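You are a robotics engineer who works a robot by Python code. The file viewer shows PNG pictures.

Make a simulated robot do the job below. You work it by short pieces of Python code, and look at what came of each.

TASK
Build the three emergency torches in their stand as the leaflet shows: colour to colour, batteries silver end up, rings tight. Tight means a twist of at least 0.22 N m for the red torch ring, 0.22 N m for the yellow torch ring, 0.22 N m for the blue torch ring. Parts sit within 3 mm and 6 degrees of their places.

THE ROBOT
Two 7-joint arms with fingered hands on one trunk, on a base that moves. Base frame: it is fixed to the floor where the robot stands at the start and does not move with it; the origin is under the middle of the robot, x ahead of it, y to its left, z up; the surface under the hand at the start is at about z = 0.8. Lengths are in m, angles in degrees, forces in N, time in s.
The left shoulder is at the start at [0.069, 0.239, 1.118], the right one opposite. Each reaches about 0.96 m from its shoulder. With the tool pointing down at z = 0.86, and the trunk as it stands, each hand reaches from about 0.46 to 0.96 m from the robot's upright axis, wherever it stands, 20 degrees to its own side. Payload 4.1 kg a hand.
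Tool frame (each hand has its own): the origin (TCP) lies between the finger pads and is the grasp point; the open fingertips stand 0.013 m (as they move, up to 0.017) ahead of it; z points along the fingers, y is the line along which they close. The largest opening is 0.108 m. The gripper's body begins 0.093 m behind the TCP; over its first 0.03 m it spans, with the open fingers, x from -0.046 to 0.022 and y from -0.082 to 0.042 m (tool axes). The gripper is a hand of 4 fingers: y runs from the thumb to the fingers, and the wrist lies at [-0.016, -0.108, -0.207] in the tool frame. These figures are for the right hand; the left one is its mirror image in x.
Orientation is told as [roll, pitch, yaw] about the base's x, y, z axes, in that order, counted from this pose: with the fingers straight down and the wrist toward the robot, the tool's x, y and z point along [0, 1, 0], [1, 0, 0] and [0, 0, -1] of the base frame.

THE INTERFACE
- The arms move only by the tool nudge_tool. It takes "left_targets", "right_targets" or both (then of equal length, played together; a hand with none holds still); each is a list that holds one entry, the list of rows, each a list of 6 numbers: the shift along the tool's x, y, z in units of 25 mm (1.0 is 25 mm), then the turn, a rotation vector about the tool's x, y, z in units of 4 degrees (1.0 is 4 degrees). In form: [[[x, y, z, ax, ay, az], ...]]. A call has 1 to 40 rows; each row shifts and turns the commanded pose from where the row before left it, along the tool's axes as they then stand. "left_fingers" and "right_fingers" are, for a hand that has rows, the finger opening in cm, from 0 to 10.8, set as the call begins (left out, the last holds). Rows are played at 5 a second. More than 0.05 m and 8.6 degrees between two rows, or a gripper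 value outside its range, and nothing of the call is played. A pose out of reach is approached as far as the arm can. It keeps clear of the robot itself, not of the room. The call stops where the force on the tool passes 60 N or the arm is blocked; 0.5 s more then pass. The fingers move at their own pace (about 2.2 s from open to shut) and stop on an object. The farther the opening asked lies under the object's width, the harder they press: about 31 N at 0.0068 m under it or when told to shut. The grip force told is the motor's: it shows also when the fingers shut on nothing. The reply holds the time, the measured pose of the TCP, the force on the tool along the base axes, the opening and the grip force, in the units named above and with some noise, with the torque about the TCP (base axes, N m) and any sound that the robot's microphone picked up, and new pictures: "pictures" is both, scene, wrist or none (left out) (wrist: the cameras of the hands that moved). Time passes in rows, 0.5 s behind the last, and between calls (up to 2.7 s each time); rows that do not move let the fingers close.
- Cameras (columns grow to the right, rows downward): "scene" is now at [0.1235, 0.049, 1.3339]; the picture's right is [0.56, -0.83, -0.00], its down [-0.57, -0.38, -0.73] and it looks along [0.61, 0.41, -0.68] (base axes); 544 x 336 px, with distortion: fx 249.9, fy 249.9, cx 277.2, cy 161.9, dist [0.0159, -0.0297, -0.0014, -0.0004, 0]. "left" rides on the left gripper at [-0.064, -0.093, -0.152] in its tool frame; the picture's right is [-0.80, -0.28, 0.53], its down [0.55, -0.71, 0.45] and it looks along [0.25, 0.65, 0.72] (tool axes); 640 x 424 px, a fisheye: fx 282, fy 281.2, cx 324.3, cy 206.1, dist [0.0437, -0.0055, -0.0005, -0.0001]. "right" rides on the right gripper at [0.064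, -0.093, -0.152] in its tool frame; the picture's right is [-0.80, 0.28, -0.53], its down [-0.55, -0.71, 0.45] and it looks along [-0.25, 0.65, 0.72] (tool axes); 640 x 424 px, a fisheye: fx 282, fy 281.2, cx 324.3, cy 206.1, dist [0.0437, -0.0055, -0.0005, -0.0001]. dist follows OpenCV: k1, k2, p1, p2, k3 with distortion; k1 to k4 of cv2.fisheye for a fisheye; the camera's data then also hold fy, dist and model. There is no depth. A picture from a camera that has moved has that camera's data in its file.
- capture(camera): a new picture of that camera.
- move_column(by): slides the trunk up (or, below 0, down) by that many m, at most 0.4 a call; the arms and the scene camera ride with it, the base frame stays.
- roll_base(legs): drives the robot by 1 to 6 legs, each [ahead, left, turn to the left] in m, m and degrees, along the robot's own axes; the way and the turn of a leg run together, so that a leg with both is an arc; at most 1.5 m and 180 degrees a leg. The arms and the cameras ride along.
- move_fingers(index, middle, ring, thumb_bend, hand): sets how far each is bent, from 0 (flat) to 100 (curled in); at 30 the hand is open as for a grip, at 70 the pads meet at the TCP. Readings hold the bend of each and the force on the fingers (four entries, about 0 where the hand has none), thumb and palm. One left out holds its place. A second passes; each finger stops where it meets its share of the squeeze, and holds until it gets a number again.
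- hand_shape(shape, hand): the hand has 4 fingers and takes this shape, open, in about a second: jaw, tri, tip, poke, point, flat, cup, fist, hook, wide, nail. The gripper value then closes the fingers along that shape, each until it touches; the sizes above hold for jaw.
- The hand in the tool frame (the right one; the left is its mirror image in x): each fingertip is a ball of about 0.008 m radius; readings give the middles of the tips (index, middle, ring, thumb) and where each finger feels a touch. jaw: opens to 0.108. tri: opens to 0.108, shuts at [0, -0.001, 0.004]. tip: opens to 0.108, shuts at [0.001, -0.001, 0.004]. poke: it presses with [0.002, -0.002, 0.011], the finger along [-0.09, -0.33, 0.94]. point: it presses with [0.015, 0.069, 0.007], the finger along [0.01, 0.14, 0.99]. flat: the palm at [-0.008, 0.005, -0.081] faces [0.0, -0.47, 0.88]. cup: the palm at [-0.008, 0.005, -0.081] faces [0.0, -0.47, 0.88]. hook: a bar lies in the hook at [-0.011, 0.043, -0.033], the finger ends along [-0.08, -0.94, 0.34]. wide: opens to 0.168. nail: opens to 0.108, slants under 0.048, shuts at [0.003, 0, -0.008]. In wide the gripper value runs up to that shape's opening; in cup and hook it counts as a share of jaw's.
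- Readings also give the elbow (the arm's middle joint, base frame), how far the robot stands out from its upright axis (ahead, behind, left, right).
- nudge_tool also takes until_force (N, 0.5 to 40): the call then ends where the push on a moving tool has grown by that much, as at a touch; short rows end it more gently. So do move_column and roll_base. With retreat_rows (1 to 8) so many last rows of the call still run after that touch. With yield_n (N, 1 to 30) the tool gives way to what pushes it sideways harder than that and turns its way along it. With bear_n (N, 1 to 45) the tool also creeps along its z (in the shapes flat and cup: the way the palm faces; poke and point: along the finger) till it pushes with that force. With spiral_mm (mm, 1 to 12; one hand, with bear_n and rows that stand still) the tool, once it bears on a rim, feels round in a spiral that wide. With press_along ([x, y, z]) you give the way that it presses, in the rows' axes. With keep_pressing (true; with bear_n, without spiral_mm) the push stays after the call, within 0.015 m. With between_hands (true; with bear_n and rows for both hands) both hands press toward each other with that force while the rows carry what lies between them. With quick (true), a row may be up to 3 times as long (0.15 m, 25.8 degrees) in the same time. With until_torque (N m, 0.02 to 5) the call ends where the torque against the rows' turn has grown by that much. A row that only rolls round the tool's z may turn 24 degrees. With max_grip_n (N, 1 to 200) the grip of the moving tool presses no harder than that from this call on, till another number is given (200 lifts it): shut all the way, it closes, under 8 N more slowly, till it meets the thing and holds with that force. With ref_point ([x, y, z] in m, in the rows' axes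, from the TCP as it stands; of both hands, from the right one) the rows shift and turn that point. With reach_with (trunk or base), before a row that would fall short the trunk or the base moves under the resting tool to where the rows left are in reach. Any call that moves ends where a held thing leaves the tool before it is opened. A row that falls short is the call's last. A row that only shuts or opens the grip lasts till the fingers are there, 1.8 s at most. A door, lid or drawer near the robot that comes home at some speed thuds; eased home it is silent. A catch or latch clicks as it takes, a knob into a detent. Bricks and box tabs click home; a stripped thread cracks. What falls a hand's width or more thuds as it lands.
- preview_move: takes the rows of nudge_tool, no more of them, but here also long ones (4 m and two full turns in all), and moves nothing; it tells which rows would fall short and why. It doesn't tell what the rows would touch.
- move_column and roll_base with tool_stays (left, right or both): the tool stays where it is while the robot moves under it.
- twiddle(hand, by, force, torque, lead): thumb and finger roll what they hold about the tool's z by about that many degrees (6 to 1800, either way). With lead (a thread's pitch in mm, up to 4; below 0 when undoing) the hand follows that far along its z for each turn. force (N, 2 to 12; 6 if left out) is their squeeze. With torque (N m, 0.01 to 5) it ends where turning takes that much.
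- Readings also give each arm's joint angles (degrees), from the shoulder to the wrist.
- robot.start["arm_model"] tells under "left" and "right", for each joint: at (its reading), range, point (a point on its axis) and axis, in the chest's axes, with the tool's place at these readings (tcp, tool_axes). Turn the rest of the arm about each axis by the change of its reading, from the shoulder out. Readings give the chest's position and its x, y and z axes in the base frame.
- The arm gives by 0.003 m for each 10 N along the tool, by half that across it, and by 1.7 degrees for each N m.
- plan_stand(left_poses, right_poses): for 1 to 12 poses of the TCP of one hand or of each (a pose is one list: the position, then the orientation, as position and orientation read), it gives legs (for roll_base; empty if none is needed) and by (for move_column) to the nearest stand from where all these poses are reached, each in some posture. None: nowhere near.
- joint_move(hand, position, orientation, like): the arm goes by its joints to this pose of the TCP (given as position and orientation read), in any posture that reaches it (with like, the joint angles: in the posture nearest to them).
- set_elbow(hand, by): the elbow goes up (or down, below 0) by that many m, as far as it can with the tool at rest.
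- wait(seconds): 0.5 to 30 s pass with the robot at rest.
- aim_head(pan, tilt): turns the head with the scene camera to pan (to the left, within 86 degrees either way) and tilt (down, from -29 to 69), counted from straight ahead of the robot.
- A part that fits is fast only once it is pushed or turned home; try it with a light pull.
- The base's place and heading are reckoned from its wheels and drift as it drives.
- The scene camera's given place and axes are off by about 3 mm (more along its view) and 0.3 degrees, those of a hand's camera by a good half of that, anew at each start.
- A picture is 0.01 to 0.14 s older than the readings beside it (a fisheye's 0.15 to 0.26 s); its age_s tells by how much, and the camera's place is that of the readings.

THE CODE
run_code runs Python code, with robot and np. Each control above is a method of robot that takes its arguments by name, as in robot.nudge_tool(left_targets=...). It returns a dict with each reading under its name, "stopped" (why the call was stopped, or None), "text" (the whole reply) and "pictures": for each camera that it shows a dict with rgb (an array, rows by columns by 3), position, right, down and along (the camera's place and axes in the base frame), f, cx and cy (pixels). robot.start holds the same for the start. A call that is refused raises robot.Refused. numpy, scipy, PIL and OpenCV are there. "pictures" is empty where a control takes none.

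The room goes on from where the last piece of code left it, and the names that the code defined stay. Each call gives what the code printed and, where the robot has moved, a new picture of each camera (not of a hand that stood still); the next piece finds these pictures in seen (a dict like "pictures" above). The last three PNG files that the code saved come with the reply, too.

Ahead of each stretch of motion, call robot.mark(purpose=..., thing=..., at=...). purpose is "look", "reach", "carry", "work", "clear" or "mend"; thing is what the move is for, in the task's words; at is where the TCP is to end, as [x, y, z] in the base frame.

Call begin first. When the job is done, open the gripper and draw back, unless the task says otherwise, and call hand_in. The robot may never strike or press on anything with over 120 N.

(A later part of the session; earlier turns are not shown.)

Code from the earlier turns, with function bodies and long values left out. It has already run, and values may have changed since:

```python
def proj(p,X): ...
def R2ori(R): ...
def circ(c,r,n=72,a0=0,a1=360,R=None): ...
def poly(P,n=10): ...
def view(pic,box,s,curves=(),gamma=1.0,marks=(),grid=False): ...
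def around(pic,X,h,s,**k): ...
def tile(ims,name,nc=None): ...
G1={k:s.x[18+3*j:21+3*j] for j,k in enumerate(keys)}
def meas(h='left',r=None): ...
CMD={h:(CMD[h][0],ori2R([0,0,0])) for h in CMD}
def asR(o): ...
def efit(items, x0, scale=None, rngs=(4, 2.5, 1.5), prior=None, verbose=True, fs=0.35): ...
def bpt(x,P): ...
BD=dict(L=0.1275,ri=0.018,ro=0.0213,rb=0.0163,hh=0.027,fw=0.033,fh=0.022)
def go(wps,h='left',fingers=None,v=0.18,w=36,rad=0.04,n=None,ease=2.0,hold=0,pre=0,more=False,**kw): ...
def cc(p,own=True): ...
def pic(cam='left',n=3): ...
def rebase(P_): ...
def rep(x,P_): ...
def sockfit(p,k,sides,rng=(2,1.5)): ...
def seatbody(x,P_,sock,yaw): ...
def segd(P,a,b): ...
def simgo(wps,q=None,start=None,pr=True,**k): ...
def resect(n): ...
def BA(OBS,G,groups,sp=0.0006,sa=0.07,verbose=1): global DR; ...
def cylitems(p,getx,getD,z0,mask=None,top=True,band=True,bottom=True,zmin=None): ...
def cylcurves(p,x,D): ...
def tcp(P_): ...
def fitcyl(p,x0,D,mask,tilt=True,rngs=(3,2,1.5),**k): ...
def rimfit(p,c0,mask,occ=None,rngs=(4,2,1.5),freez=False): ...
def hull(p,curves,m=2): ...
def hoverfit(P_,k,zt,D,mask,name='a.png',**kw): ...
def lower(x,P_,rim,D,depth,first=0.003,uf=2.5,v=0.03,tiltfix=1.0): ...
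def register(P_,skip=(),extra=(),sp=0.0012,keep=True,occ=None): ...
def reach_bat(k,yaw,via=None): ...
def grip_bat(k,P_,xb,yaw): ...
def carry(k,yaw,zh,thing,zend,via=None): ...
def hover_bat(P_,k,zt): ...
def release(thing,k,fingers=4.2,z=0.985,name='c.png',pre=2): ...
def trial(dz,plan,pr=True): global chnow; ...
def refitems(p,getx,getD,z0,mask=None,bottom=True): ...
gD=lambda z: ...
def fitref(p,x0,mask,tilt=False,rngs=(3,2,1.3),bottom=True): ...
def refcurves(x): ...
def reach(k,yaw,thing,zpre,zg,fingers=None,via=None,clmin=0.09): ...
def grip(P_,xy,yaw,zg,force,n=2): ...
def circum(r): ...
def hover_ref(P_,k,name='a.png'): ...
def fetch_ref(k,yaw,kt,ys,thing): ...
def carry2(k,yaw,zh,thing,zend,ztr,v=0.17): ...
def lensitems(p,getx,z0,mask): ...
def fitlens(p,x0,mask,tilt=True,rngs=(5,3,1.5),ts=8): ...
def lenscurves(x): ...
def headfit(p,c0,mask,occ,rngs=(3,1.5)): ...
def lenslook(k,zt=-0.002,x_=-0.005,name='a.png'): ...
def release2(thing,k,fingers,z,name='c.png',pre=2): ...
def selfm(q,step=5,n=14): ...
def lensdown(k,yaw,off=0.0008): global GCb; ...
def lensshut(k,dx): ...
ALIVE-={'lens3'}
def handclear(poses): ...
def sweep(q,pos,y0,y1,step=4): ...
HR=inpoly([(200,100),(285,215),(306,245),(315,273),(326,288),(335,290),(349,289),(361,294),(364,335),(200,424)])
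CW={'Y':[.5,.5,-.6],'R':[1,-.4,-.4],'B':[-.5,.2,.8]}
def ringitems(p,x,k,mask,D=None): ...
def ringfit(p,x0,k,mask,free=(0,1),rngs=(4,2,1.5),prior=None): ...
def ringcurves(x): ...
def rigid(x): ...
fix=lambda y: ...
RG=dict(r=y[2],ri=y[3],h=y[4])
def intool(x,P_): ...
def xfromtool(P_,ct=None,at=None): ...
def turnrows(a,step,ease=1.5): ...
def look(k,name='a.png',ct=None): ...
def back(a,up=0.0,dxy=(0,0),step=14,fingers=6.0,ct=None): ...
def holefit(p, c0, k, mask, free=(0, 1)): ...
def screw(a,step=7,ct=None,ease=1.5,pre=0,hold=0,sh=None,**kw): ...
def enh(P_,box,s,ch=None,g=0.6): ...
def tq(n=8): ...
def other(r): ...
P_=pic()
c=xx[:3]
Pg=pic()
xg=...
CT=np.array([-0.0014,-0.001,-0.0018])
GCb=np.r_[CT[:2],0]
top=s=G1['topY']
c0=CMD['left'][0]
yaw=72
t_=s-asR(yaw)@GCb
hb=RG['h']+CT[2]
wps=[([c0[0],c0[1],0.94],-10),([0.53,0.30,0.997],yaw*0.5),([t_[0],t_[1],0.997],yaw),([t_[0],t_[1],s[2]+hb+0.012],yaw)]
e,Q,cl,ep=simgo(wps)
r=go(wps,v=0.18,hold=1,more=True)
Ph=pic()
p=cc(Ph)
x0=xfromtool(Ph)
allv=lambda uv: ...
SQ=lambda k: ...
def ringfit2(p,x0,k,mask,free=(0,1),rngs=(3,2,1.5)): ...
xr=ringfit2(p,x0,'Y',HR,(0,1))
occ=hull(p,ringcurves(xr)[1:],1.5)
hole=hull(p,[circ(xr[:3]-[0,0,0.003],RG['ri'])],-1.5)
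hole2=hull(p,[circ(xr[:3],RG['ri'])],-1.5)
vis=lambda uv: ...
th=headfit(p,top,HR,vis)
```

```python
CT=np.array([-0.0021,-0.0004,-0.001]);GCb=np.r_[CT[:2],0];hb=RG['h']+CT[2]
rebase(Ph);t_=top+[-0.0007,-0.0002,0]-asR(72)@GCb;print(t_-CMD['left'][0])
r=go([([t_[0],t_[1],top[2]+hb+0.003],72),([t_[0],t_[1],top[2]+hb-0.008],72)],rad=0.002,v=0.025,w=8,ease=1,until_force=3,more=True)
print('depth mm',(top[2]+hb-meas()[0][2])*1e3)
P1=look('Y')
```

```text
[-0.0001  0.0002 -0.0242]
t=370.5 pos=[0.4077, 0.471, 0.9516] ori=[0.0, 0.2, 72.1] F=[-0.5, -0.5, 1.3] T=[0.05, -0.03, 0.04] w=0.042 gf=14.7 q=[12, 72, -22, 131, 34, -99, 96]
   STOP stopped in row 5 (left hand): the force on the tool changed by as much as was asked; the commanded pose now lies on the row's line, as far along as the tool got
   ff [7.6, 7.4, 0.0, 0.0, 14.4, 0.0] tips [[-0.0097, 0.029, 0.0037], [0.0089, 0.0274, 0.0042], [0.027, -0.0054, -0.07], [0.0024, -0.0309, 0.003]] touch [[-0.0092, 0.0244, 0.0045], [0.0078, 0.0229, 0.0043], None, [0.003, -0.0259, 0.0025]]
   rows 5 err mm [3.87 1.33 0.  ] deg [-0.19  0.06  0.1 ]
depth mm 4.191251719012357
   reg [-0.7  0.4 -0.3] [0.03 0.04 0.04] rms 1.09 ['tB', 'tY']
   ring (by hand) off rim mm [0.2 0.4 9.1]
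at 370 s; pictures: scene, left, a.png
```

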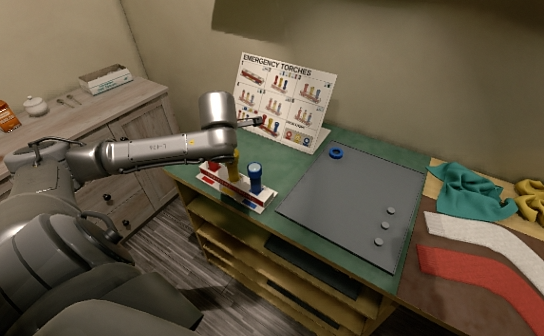

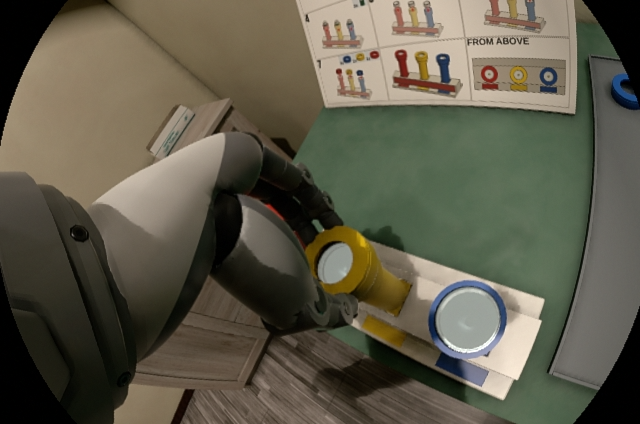

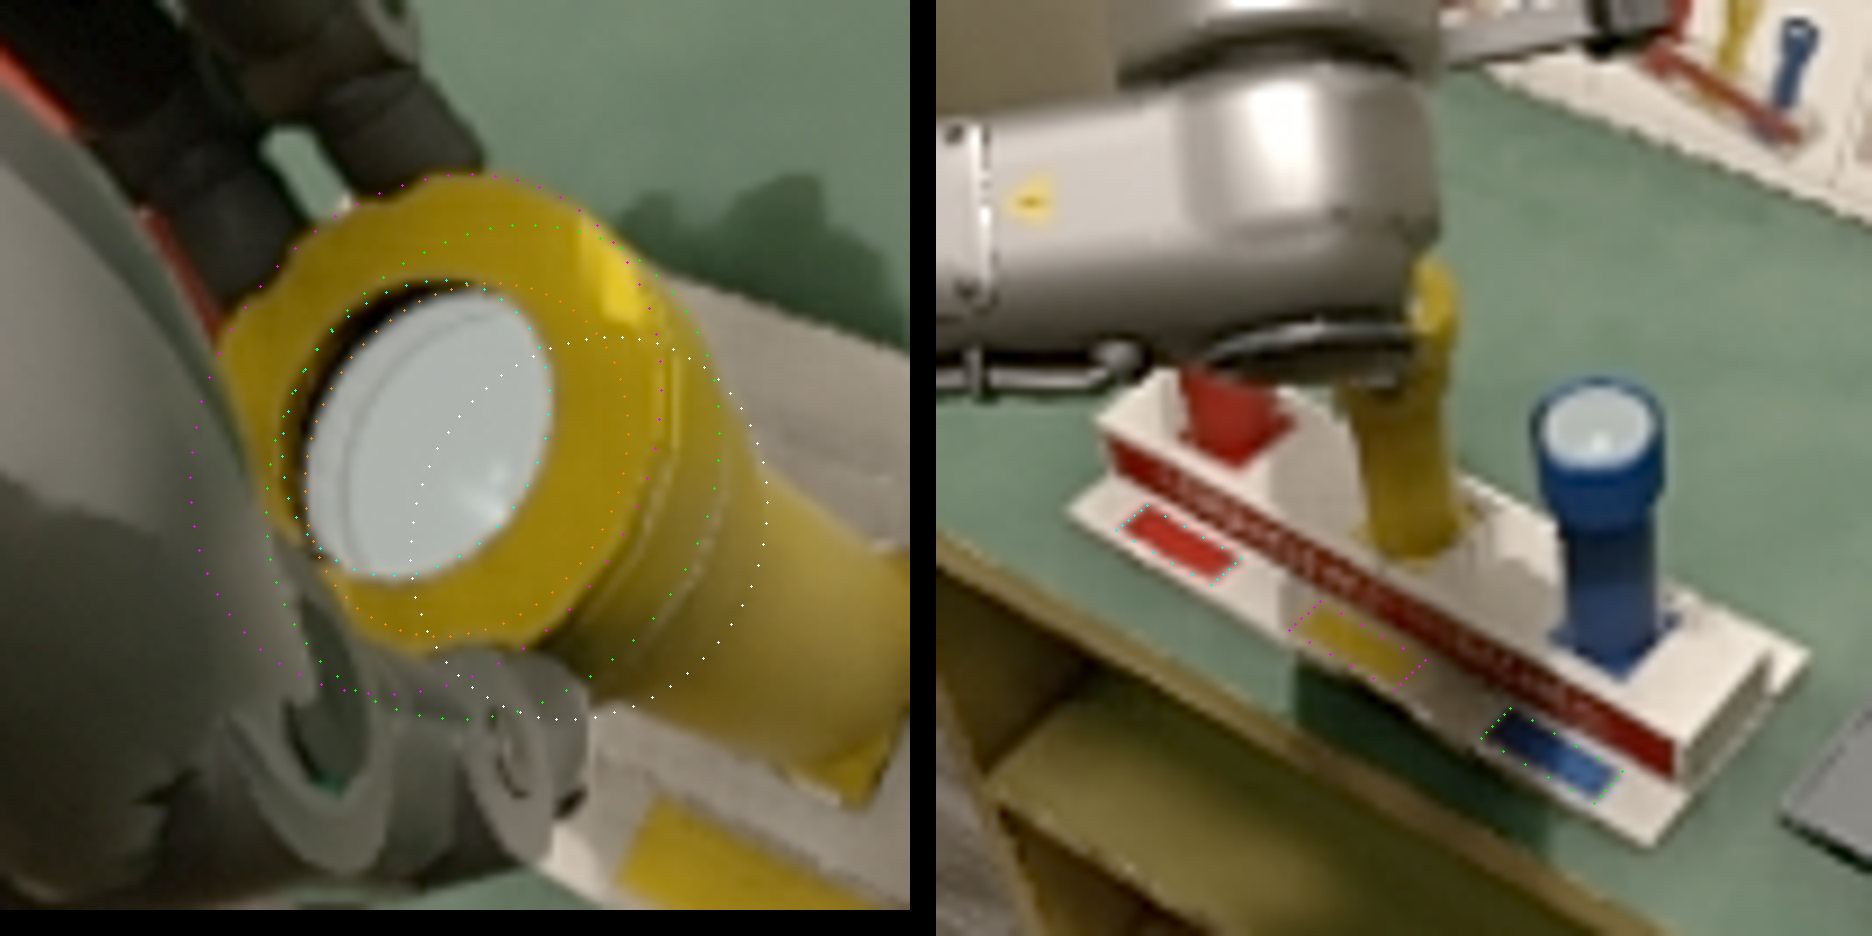

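```python
robot.mark(purpose='work',thing='yellow torch ring',at=[top[0],top[1],0.942])
r=screw(178,8,ct=CT+[0.001,0,0],bear_n=4,until_torque=0.12);print(other(r))
TOT=178
P1=look('Y')
```

```text
t=375.7 pos=[0.4074, 0.4694, 0.9502] ori=[-0.1, -0.4, -106.0] F=[1.2, 0.0, 2.5] T=[-0.02, 0.0, 0.07] w=0.0419 gf=15.1 q=[35, 70, -24, 89, 114, -110, -99]
   ff [8.2, 6.9, 0.0, 0.0, 14.7, 0.0] tips [[-0.0097, 0.029, 0.0037], [0.0089, 0.0274, 0.0042], [0.027, -0.0054, -0.07], [0.0024, -0.0309, 0.003]] touch [[-0.0092, 0.0242, 0.0042], [0.0071, 0.0226, 0.0039], None, [0.0024, -0.0245, 0.0027]]
   rows 24 turned 178.1 dz mm -1.4
[]
   reg [ 0.7 -2.6  0.6] [-0.01  0.04  0.01] rms 0.91 ['tY']
   ring (by hand) off rim mm [ 0.1 -1.1  9. ]
at 376 s; pictures: scene, left, a.png
```

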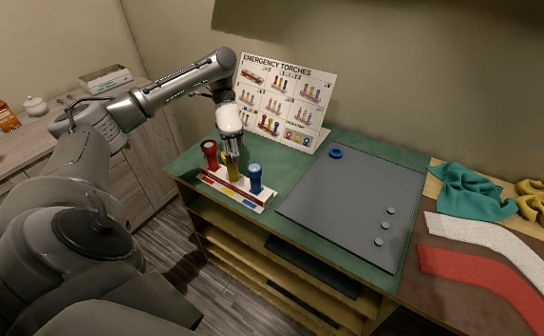

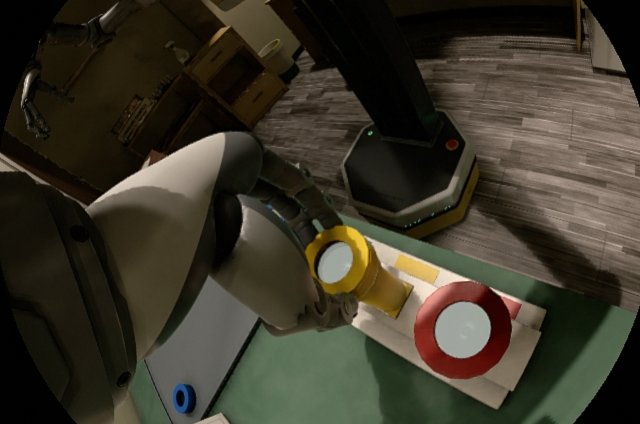

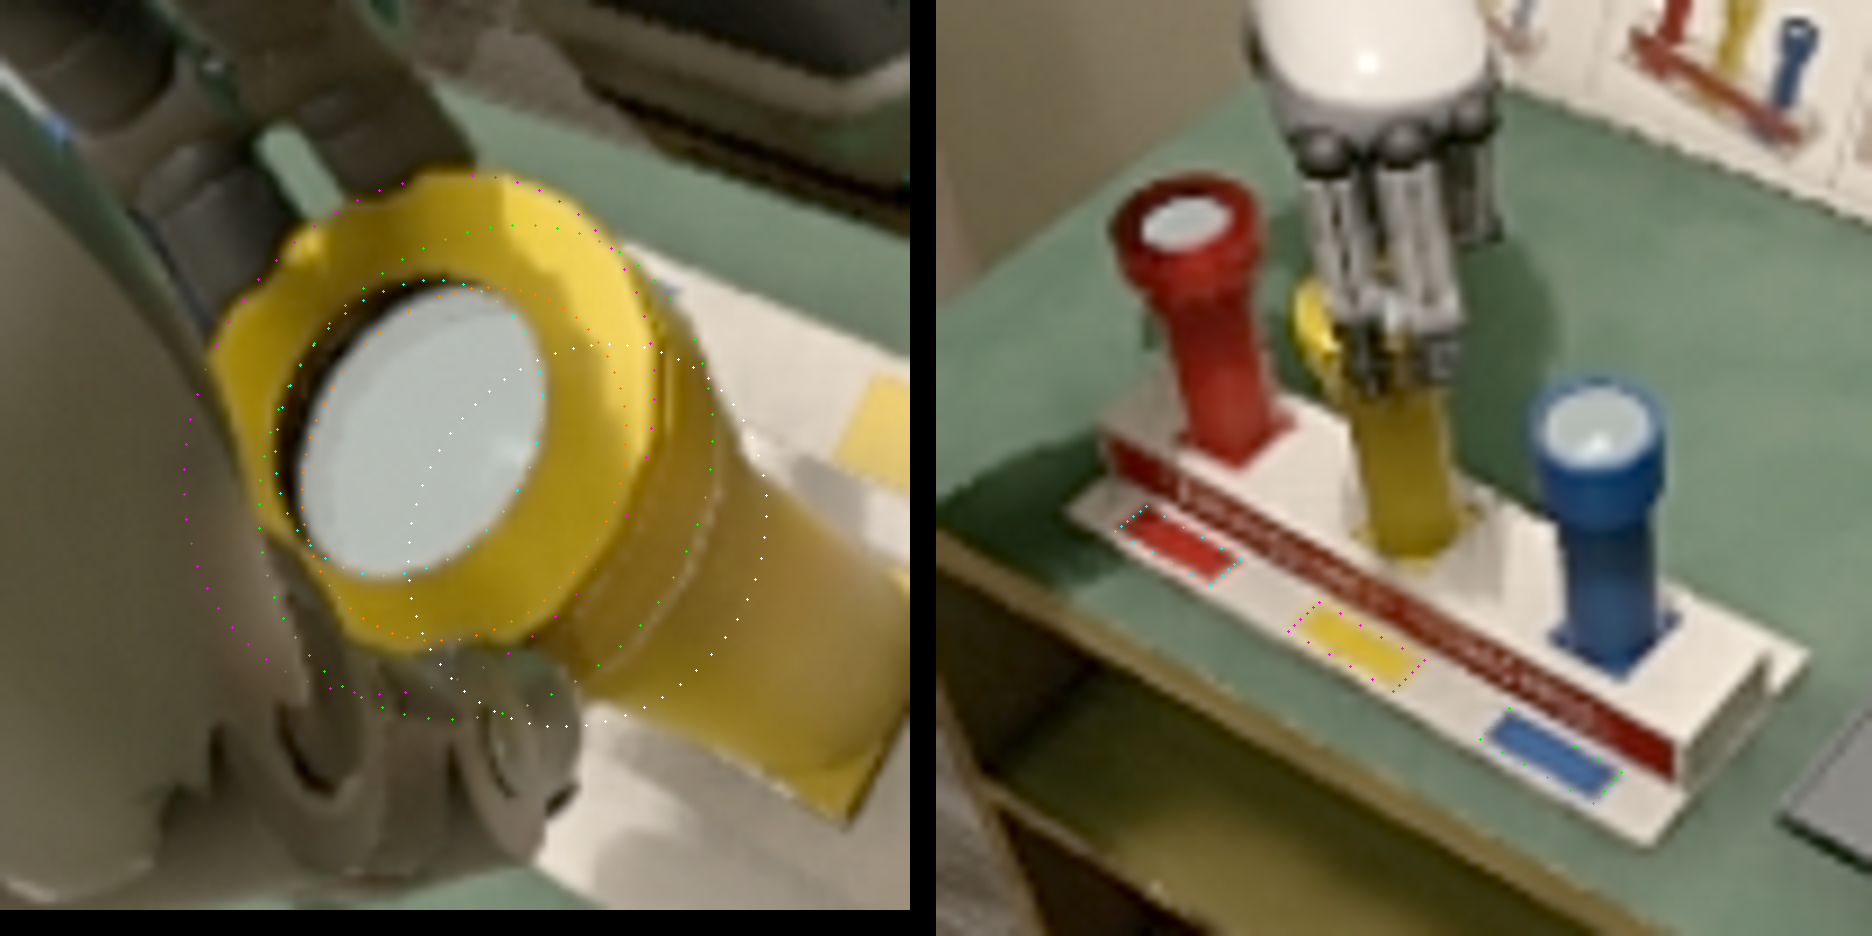

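```python
def ringintool(k,tot,P_=None,mask=None):
    P_=P_ or pic();top=G1['top'+k];z=top[2]+0.0103-0.0073*min(tot,1100)/1100
    pp,RR=tcp(P_);p=cc(P_,False);c0=np.r_[(pp+RR@np.array([0,0,0]))[:2],z]
    c2=holefit(p,c0,k,mask or HR);v=RR.T@(c2-pp);print('   ring in tool mm',(v*1e3).round(1),'off rim',((c2-top)*1e3).round(1));return v,P_,c2
r=back(178,0.0003,(0.0013,-0.0015),ct=CT+[0.001,0,0])
v,Pb,c2=ringintool('Y',TOT)
CT=np.array([0.0003,-0.0002,-0.0035])
im0=around(cc(Pb,False),top,65,7,gamma=0.7,curves=ringcurves(np.r_[c2,0,0]));im0.save('b.png')
assert np.abs(v[:2]-CT[:2]).max()<0.003
sh=(v[0]-CT[0],0,0) if abs(v[0]-CT[0])>0.0012 else None;print(sh)
r=screw(178,9,ct=CT+[0.001,0,0],sh=None if sh is None else (sh[0]*0.7,0,0),pre=1,left_fingers=0,max_grip_n=10,bear_n=3,until_torque=0.12);print(other(r));TOT+=178
P1=look('Y')
```

```text
t=380.3 pos=[0.4068, 0.4687, 0.9482] ori=[-0.1, 0.4, 72.2] F=[-0.2, -0.1, -0.1] T=[0.04, 0.03, -0.02] w=0.0599 gf=0.1 q=[14, 76, -26, 131, 36, -96, 100]
   fit n=54 med=0.40 in=0.65
   ring in tool mm [-3.  -1.4 -4. ] off rim [ 1.  -3.7  9.1]
Traceback (most recent call last):
  File "code132", line 9, in <module>
    assert np.abs(v[:2]-CT[:2]).max()<0.003
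           ^^^^^^^^^^^^^^^^^^^^^^^^^^^^^^^^
AssertionError
at 380 s; pictures: scene, left, b.png
```

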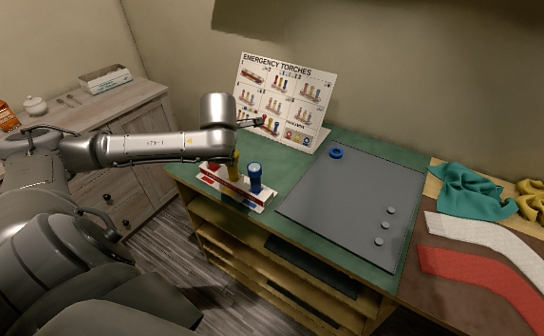

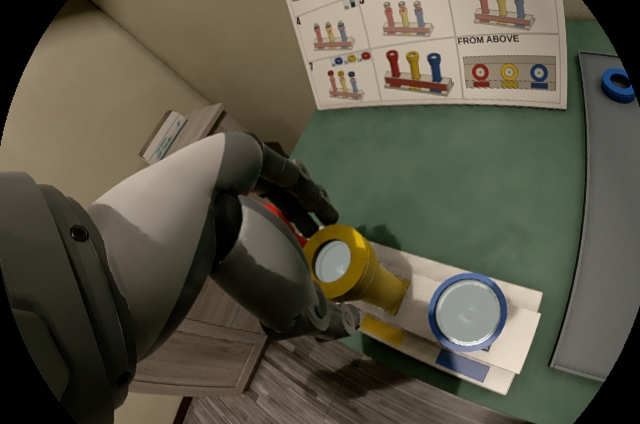

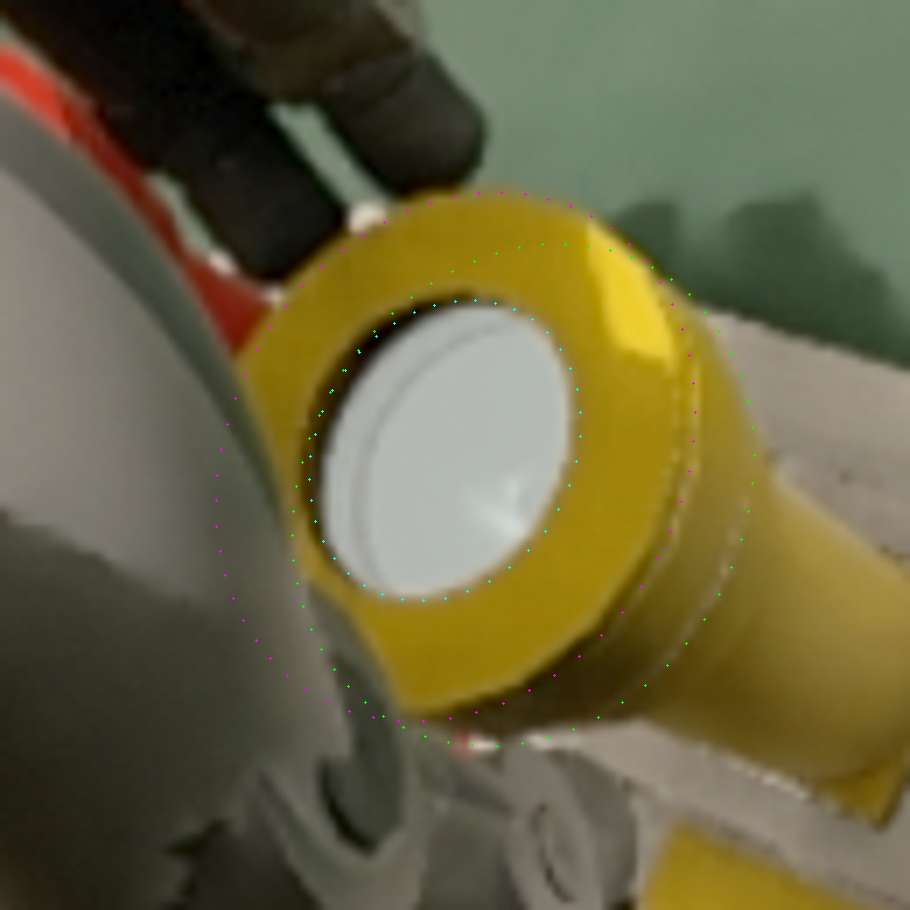

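```python
register(Pb,skip=['topY'],keep=False,sp=0.002);p=cc(Pb)
print('topB',(rimfit(p,G1['topB'],allv)-G1['topB'])*1e3)
c2=ringfit2(p,np.r_[top+[0,0,0.009],0,0],'Y',HR,(0,1),rngs=(5,2,1.5));print((c2[:3]-top)*1e3,intool(c2,Pb))
xb=ringfit(p,np.r_[G1['ringB'],0,0],'B',allv,(0,1),rngs=(5,2,1.5));print('ringB',(xb[:3]-G1['ringB'])*1e3)
p1=cc(Ph);xb=ringfit(p1,np.r_[G1['ringB'],0,0],'B',allv,(0,1),rngs=(5,2,1.5));print('ringB earlier',(xb[:3]-G1['ringB'])*1e3)
view(p,(290,200,560,410),7,curves=ringcurves(c2)+[SQ('sY'),SQ('tY'),SQ('tB'),circ(G1['topB'],0.0215,60)],gamma=0.7).save('a.png')
```

```text
reg [-2.7  1.4 -0.4] [-0.01  0.   -0.04] rms 1.24 ['tB']
   fit n=164 med=0.35 in=0.82
topB [0.3328 1.1448 0.    ]
   fit n=100 med=0.23 in=0.78
[-2.3761 -0.9228  9.    ] (array([-1.9, -0.4, -4.2]), array([-1.9, -0.3,  9.1]), array([-0.1, -0.4]))
   fit n=149 med=0.25 in=0.71
ringB [-3.4394 12.6927  0.    ]
   fit n=158 med=0.26 in=0.76
ringB earlier [ 0.0375 -0.5273  0.    ]
at 380 s; pictures: a.png
```

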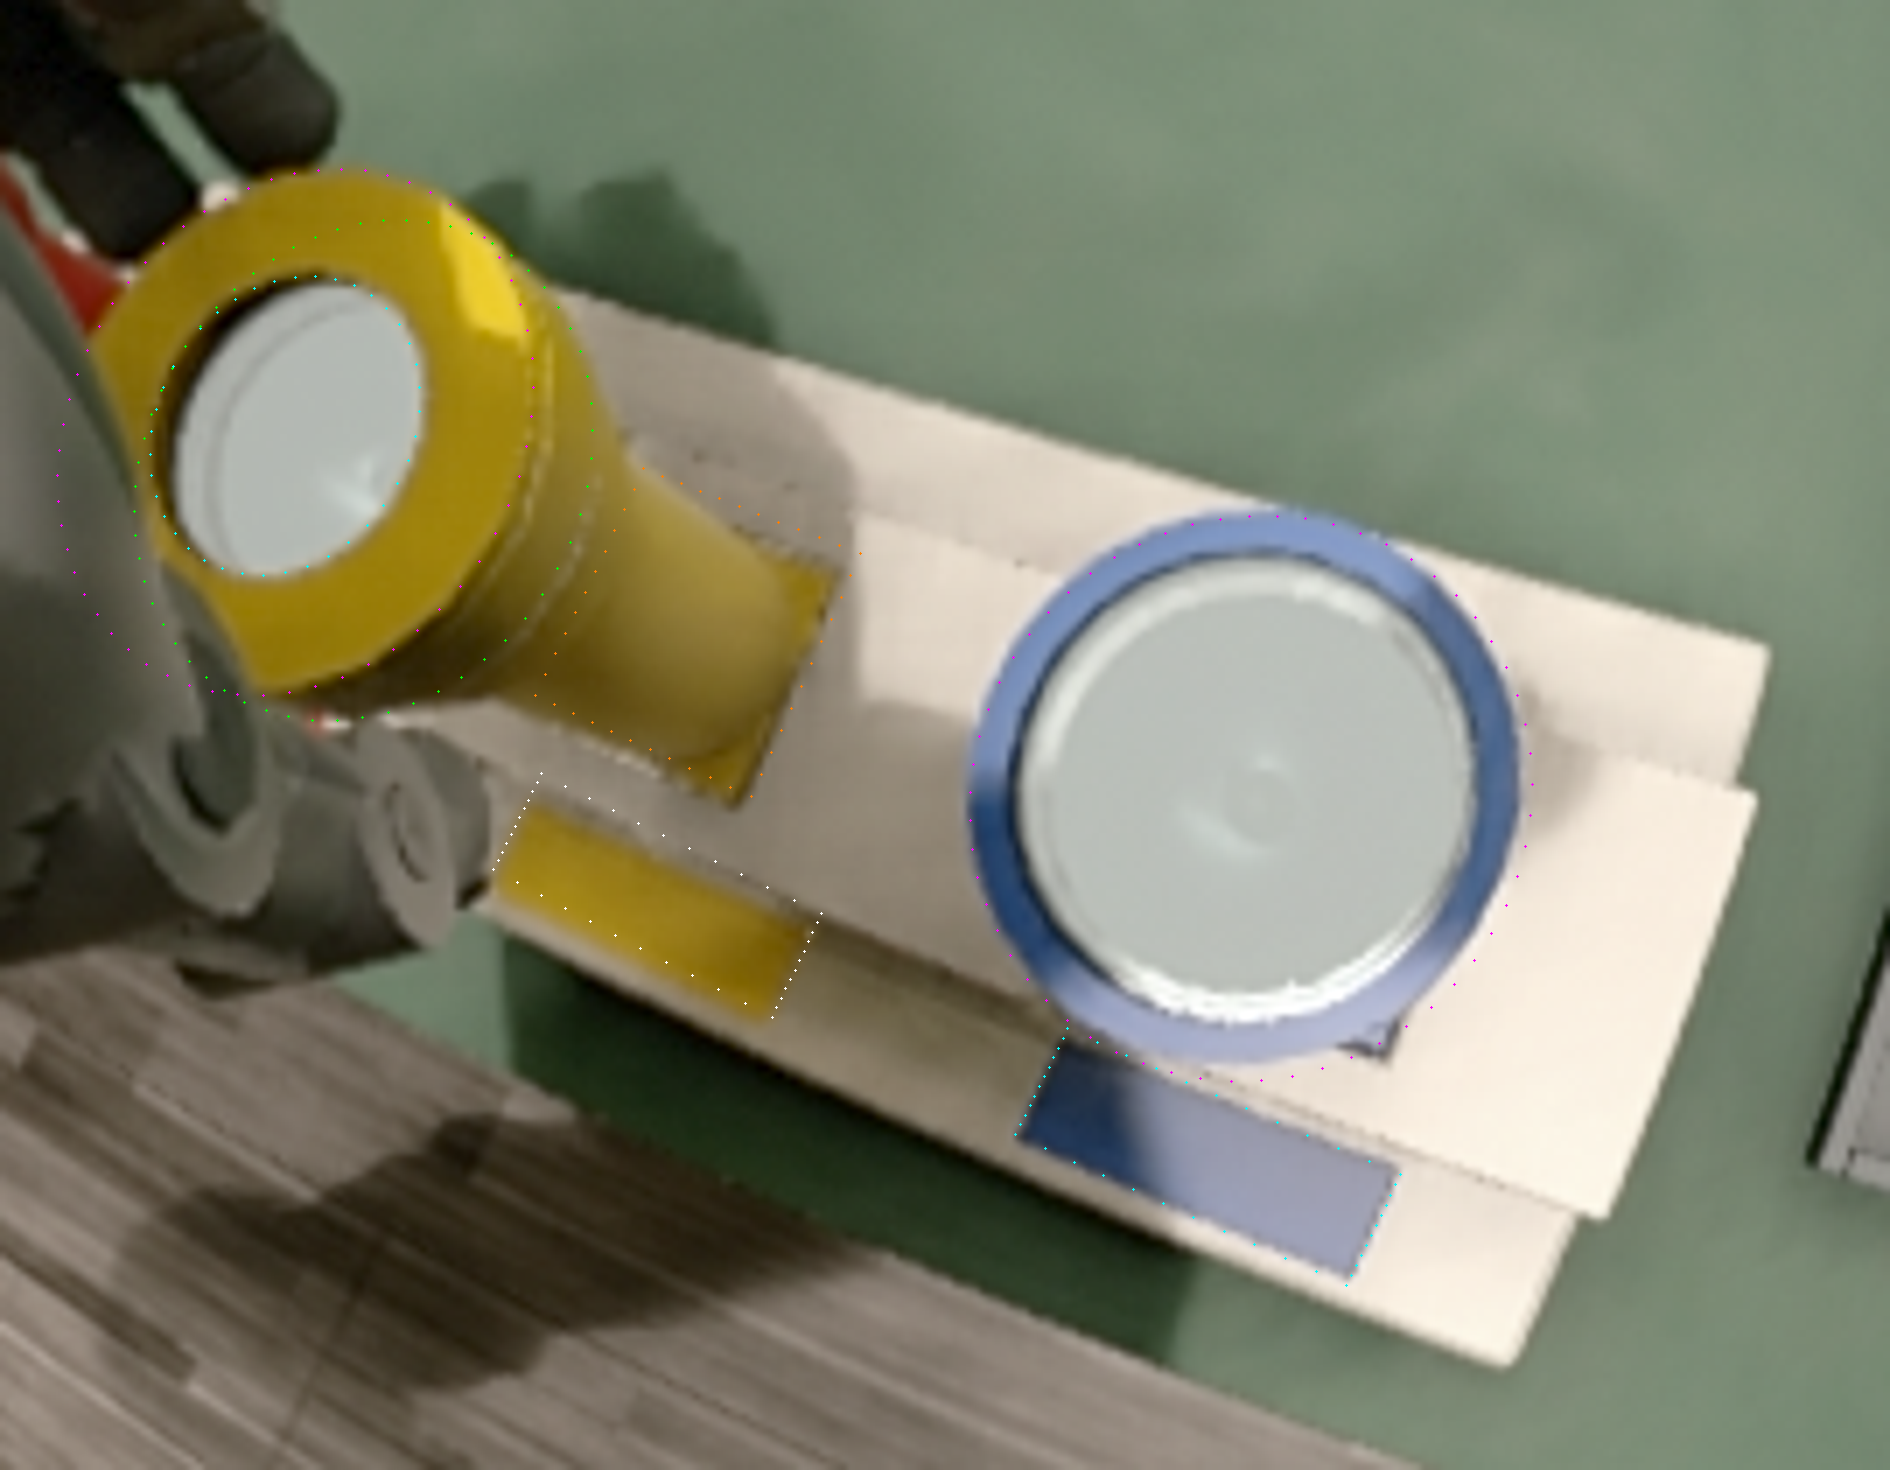

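```python
Pb=pic();register(Pb,skip=['topY'],keep=False,sp=0.002);p=cc(Pb)
print('topB',(rimfit(p,G1['topB'],allv)-G1['topB'])*1e3)
c2=ringfit2(p,np.r_[top+[0,0,0.009],0,0],'Y',HR,(0,1),rngs=(5,2,1.5));print((c2[:3]-top)*1e3,intool(c2,Pb))
xb=ringfit(p,np.r_[G1['ringB'],0,0],'B',allv,(0,1),rngs=(5,2,1.5));print('ringB',(xb[:3]-G1['ringB'])*1e3)
print(R2ori(tcp(Pb)[1]),tcp(Pb)[0],robot.capture(camera='left').get('text'))
view(p,(290,200,560,410),7,curves=ringcurves(c2)+[SQ('sY'),SQ('tY'),SQ('tB'),circ(G1['topB'],0.0215,60)],gamma=0.7).save('a.png')
```

```text
reg [-2.7  1.4 -0.3] [-0.01  0.   -0.04] rms 1.24 ['tB']
   fit n=165 med=0.35 in=0.81
topB [0.3329 1.1482 0.    ]
   fit n=98 med=0.24 in=0.81
[-2.3979 -0.9013  9.    ] (array([-1.9, -0.4, -4.2]), array([-1.9, -0.3,  9.1]), array([-0.1, -0.4]))
   fit n=147 med=0.35 in=0.65
ringB [-3.4792 12.5774  0.    ]
[-0.0635  0.448  72.1431] [0.4023 0.4688 0.9483] taken
at 380 s; pictures: a.png
```

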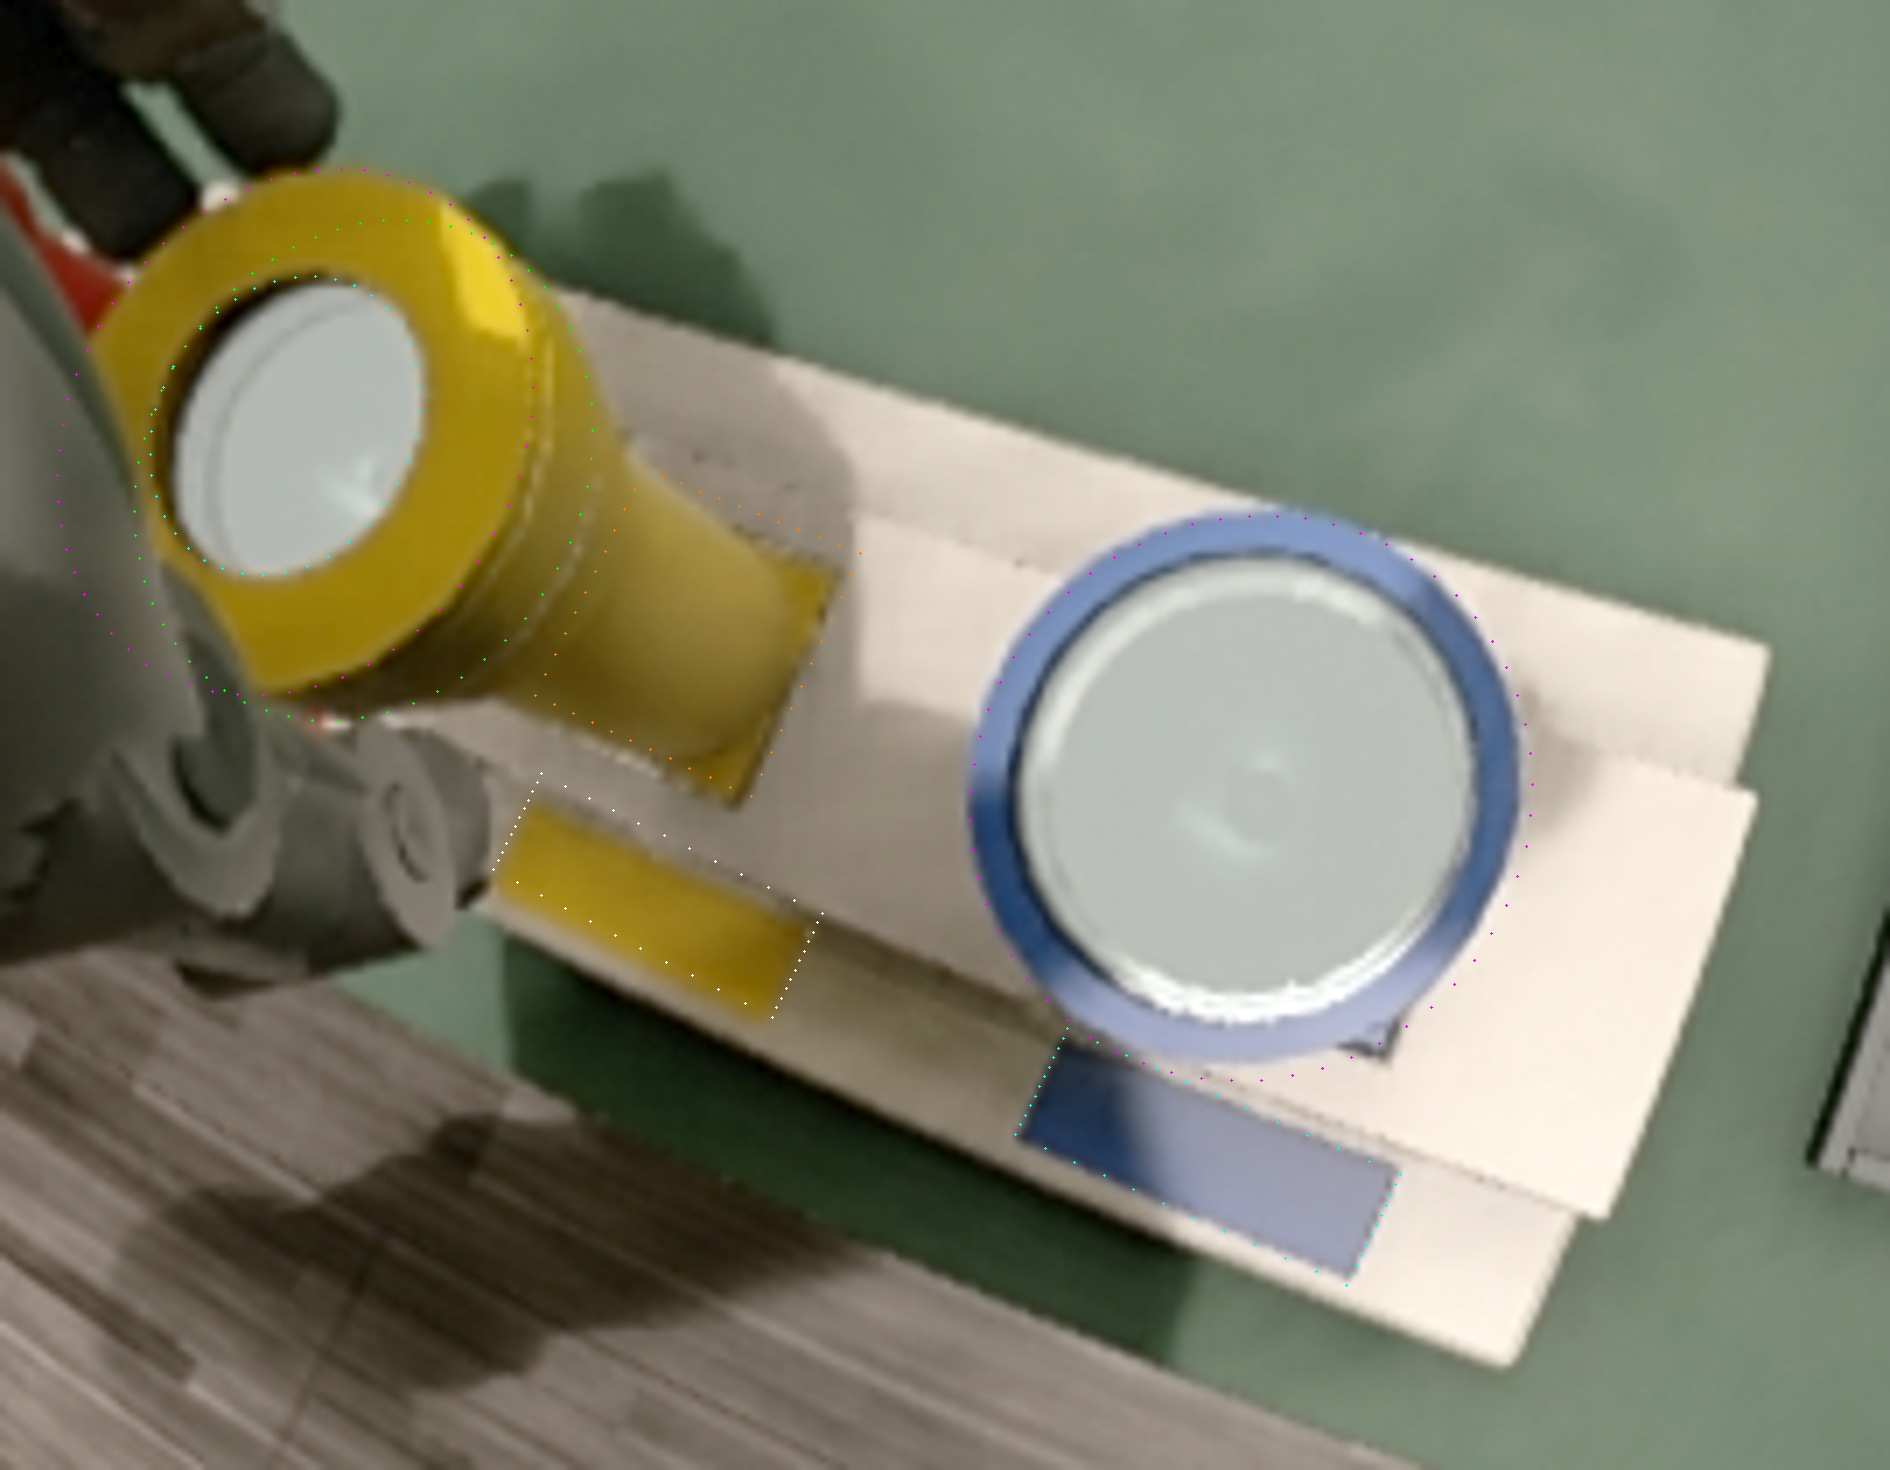

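```python
r=screw(178,9,ct=CT+[0.0007,0,0],pre=1,left_fingers=0,max_grip_n=10,bear_n=3,until_torque=0.12);print(other(r));TOT+=178
P1=look('Y');print(circum(r))
```

```text
t=386.6 pos=[0.406, 0.4691, 0.9474] ori=[0.0, -0.4, -105.8] F=[2.4, -0.8, 2.6] T=[0.09, -0.04, 0.02] w=0.0443 gf=10.0 q=[36, 72, -27, 90, 115, -107, -100]
   ff [4.8, 4.7, 0.0, 0.1, 10.0, 0.1] tips [[-0.009, 0.0298, 0.0044], [0.009, 0.0294, 0.0045], [0.0273, -0.0039, -0.0708], [0.0033, -0.0316, 0.0035]] touch [[-0.009, 0.024, 0.0037], [0.007, 0.0245, 0.0042], None, [0.0019, -0.025, 0.0031]]
   rows 23 turned 178.0 dz mm -0.8
[]
   reg [-0.9 -0.7  0.4] [-0.01  0.    0.02] rms 0.57 ['tR', 'tY']
   ring (by hand) off rim mm [-1.5 -0.3  6.9]
(array([-0.0007, -0.0005]), np.float64(0.031388921565909306))
at 387 s; pictures: scene, left, a.png
```

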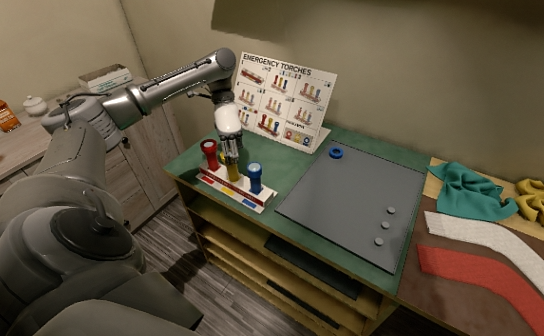

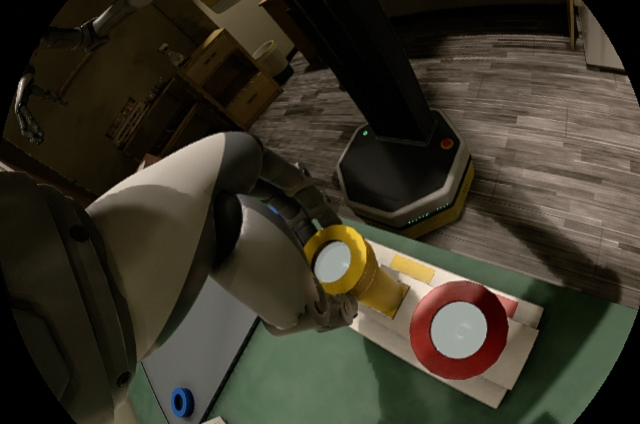

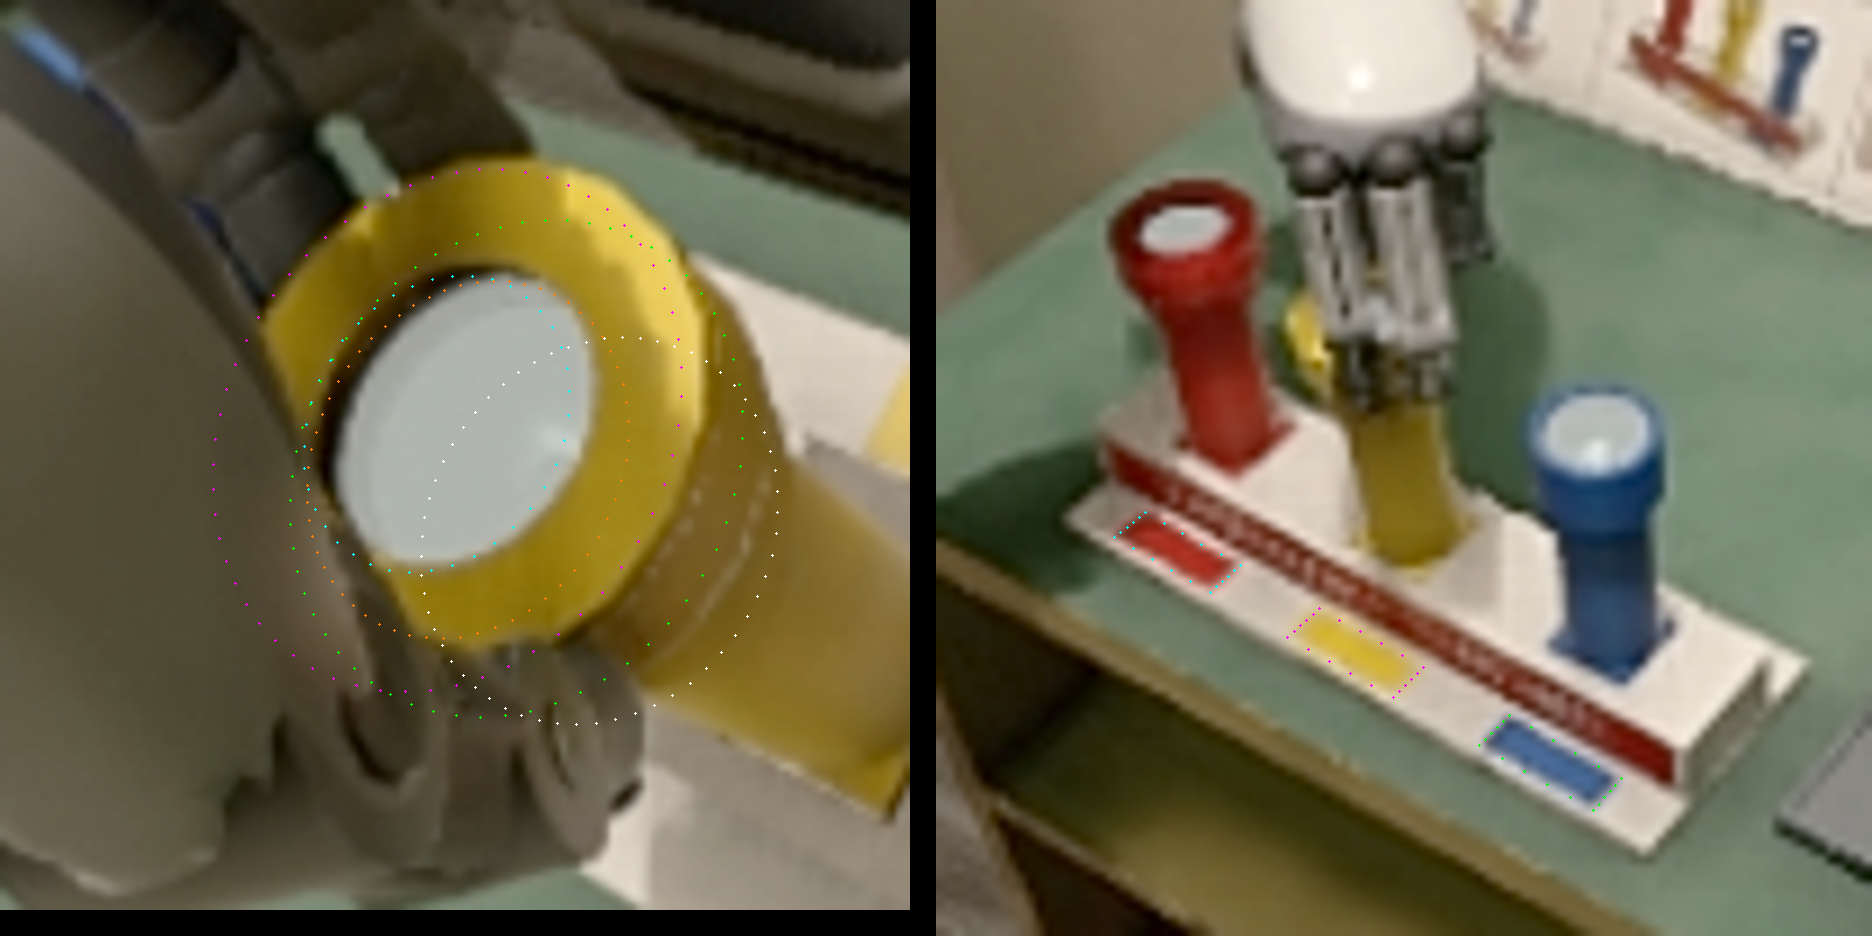

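```python
r=back(178,0.002,(0.0012,0.0),ct=CT+[0.0007,0,0])
CR=np.array([0.0006,-0.0002,0])
r=screw(178,9,ct=CR,pre=1,left_fingers=0,max_grip_n=10,bear_n=3,until_torque=0.12);print(other(r));TOT+=178
P1=look('Y');print(circum(r))
```

```text
t=391.3 pos=[0.4099, 0.4689, 0.9478] ori=[-0.2, 0.3, 72.2] F=[-0.6, 0.0, 0.0] T=[0.01, 0.02, 0.0] w=0.0595 gf=0.0 q=[16, 79, -31, 132, 37, -94, 103]
t=397.8 pos=[0.4084, 0.4678, 0.9476] ori=[0.2, -0.4, -106.4] F=[-1.0, 2.8, 5.6] T=[0.12, -0.03, 0.06] w=0.0431 gf=10.1 q=[38, 73, -30, 90, 116, -105, -101]
   ff [4.8, 4.6, 0.0, 0.0, 10.4, 0.0] tips [[-0.0095, 0.028, 0.004], [0.0101, 0.0286, 0.004], [0.0271, -0.0048, -0.0714], [0.0028, -0.0321, 0.0032]] touch [[-0.0074, 0.0231, 0.0041], [0.0079, 0.0246, 0.0043], None, [0.0024, -0.0259, 0.0026]]
   rows 23 turned 178.6 dz mm -0.2
[]
   reg [-0.1 -1.3  0.1] [-0.01  0.01  0.01] rms 0.55 ['tY']
   ring (by hand) off rim mm [ 1.  -2.3  7.2]
(array([ 0.0012, -0.0011]), np.float64(0.031022573284104616))
at 398 s; pictures: scene, a.png
```

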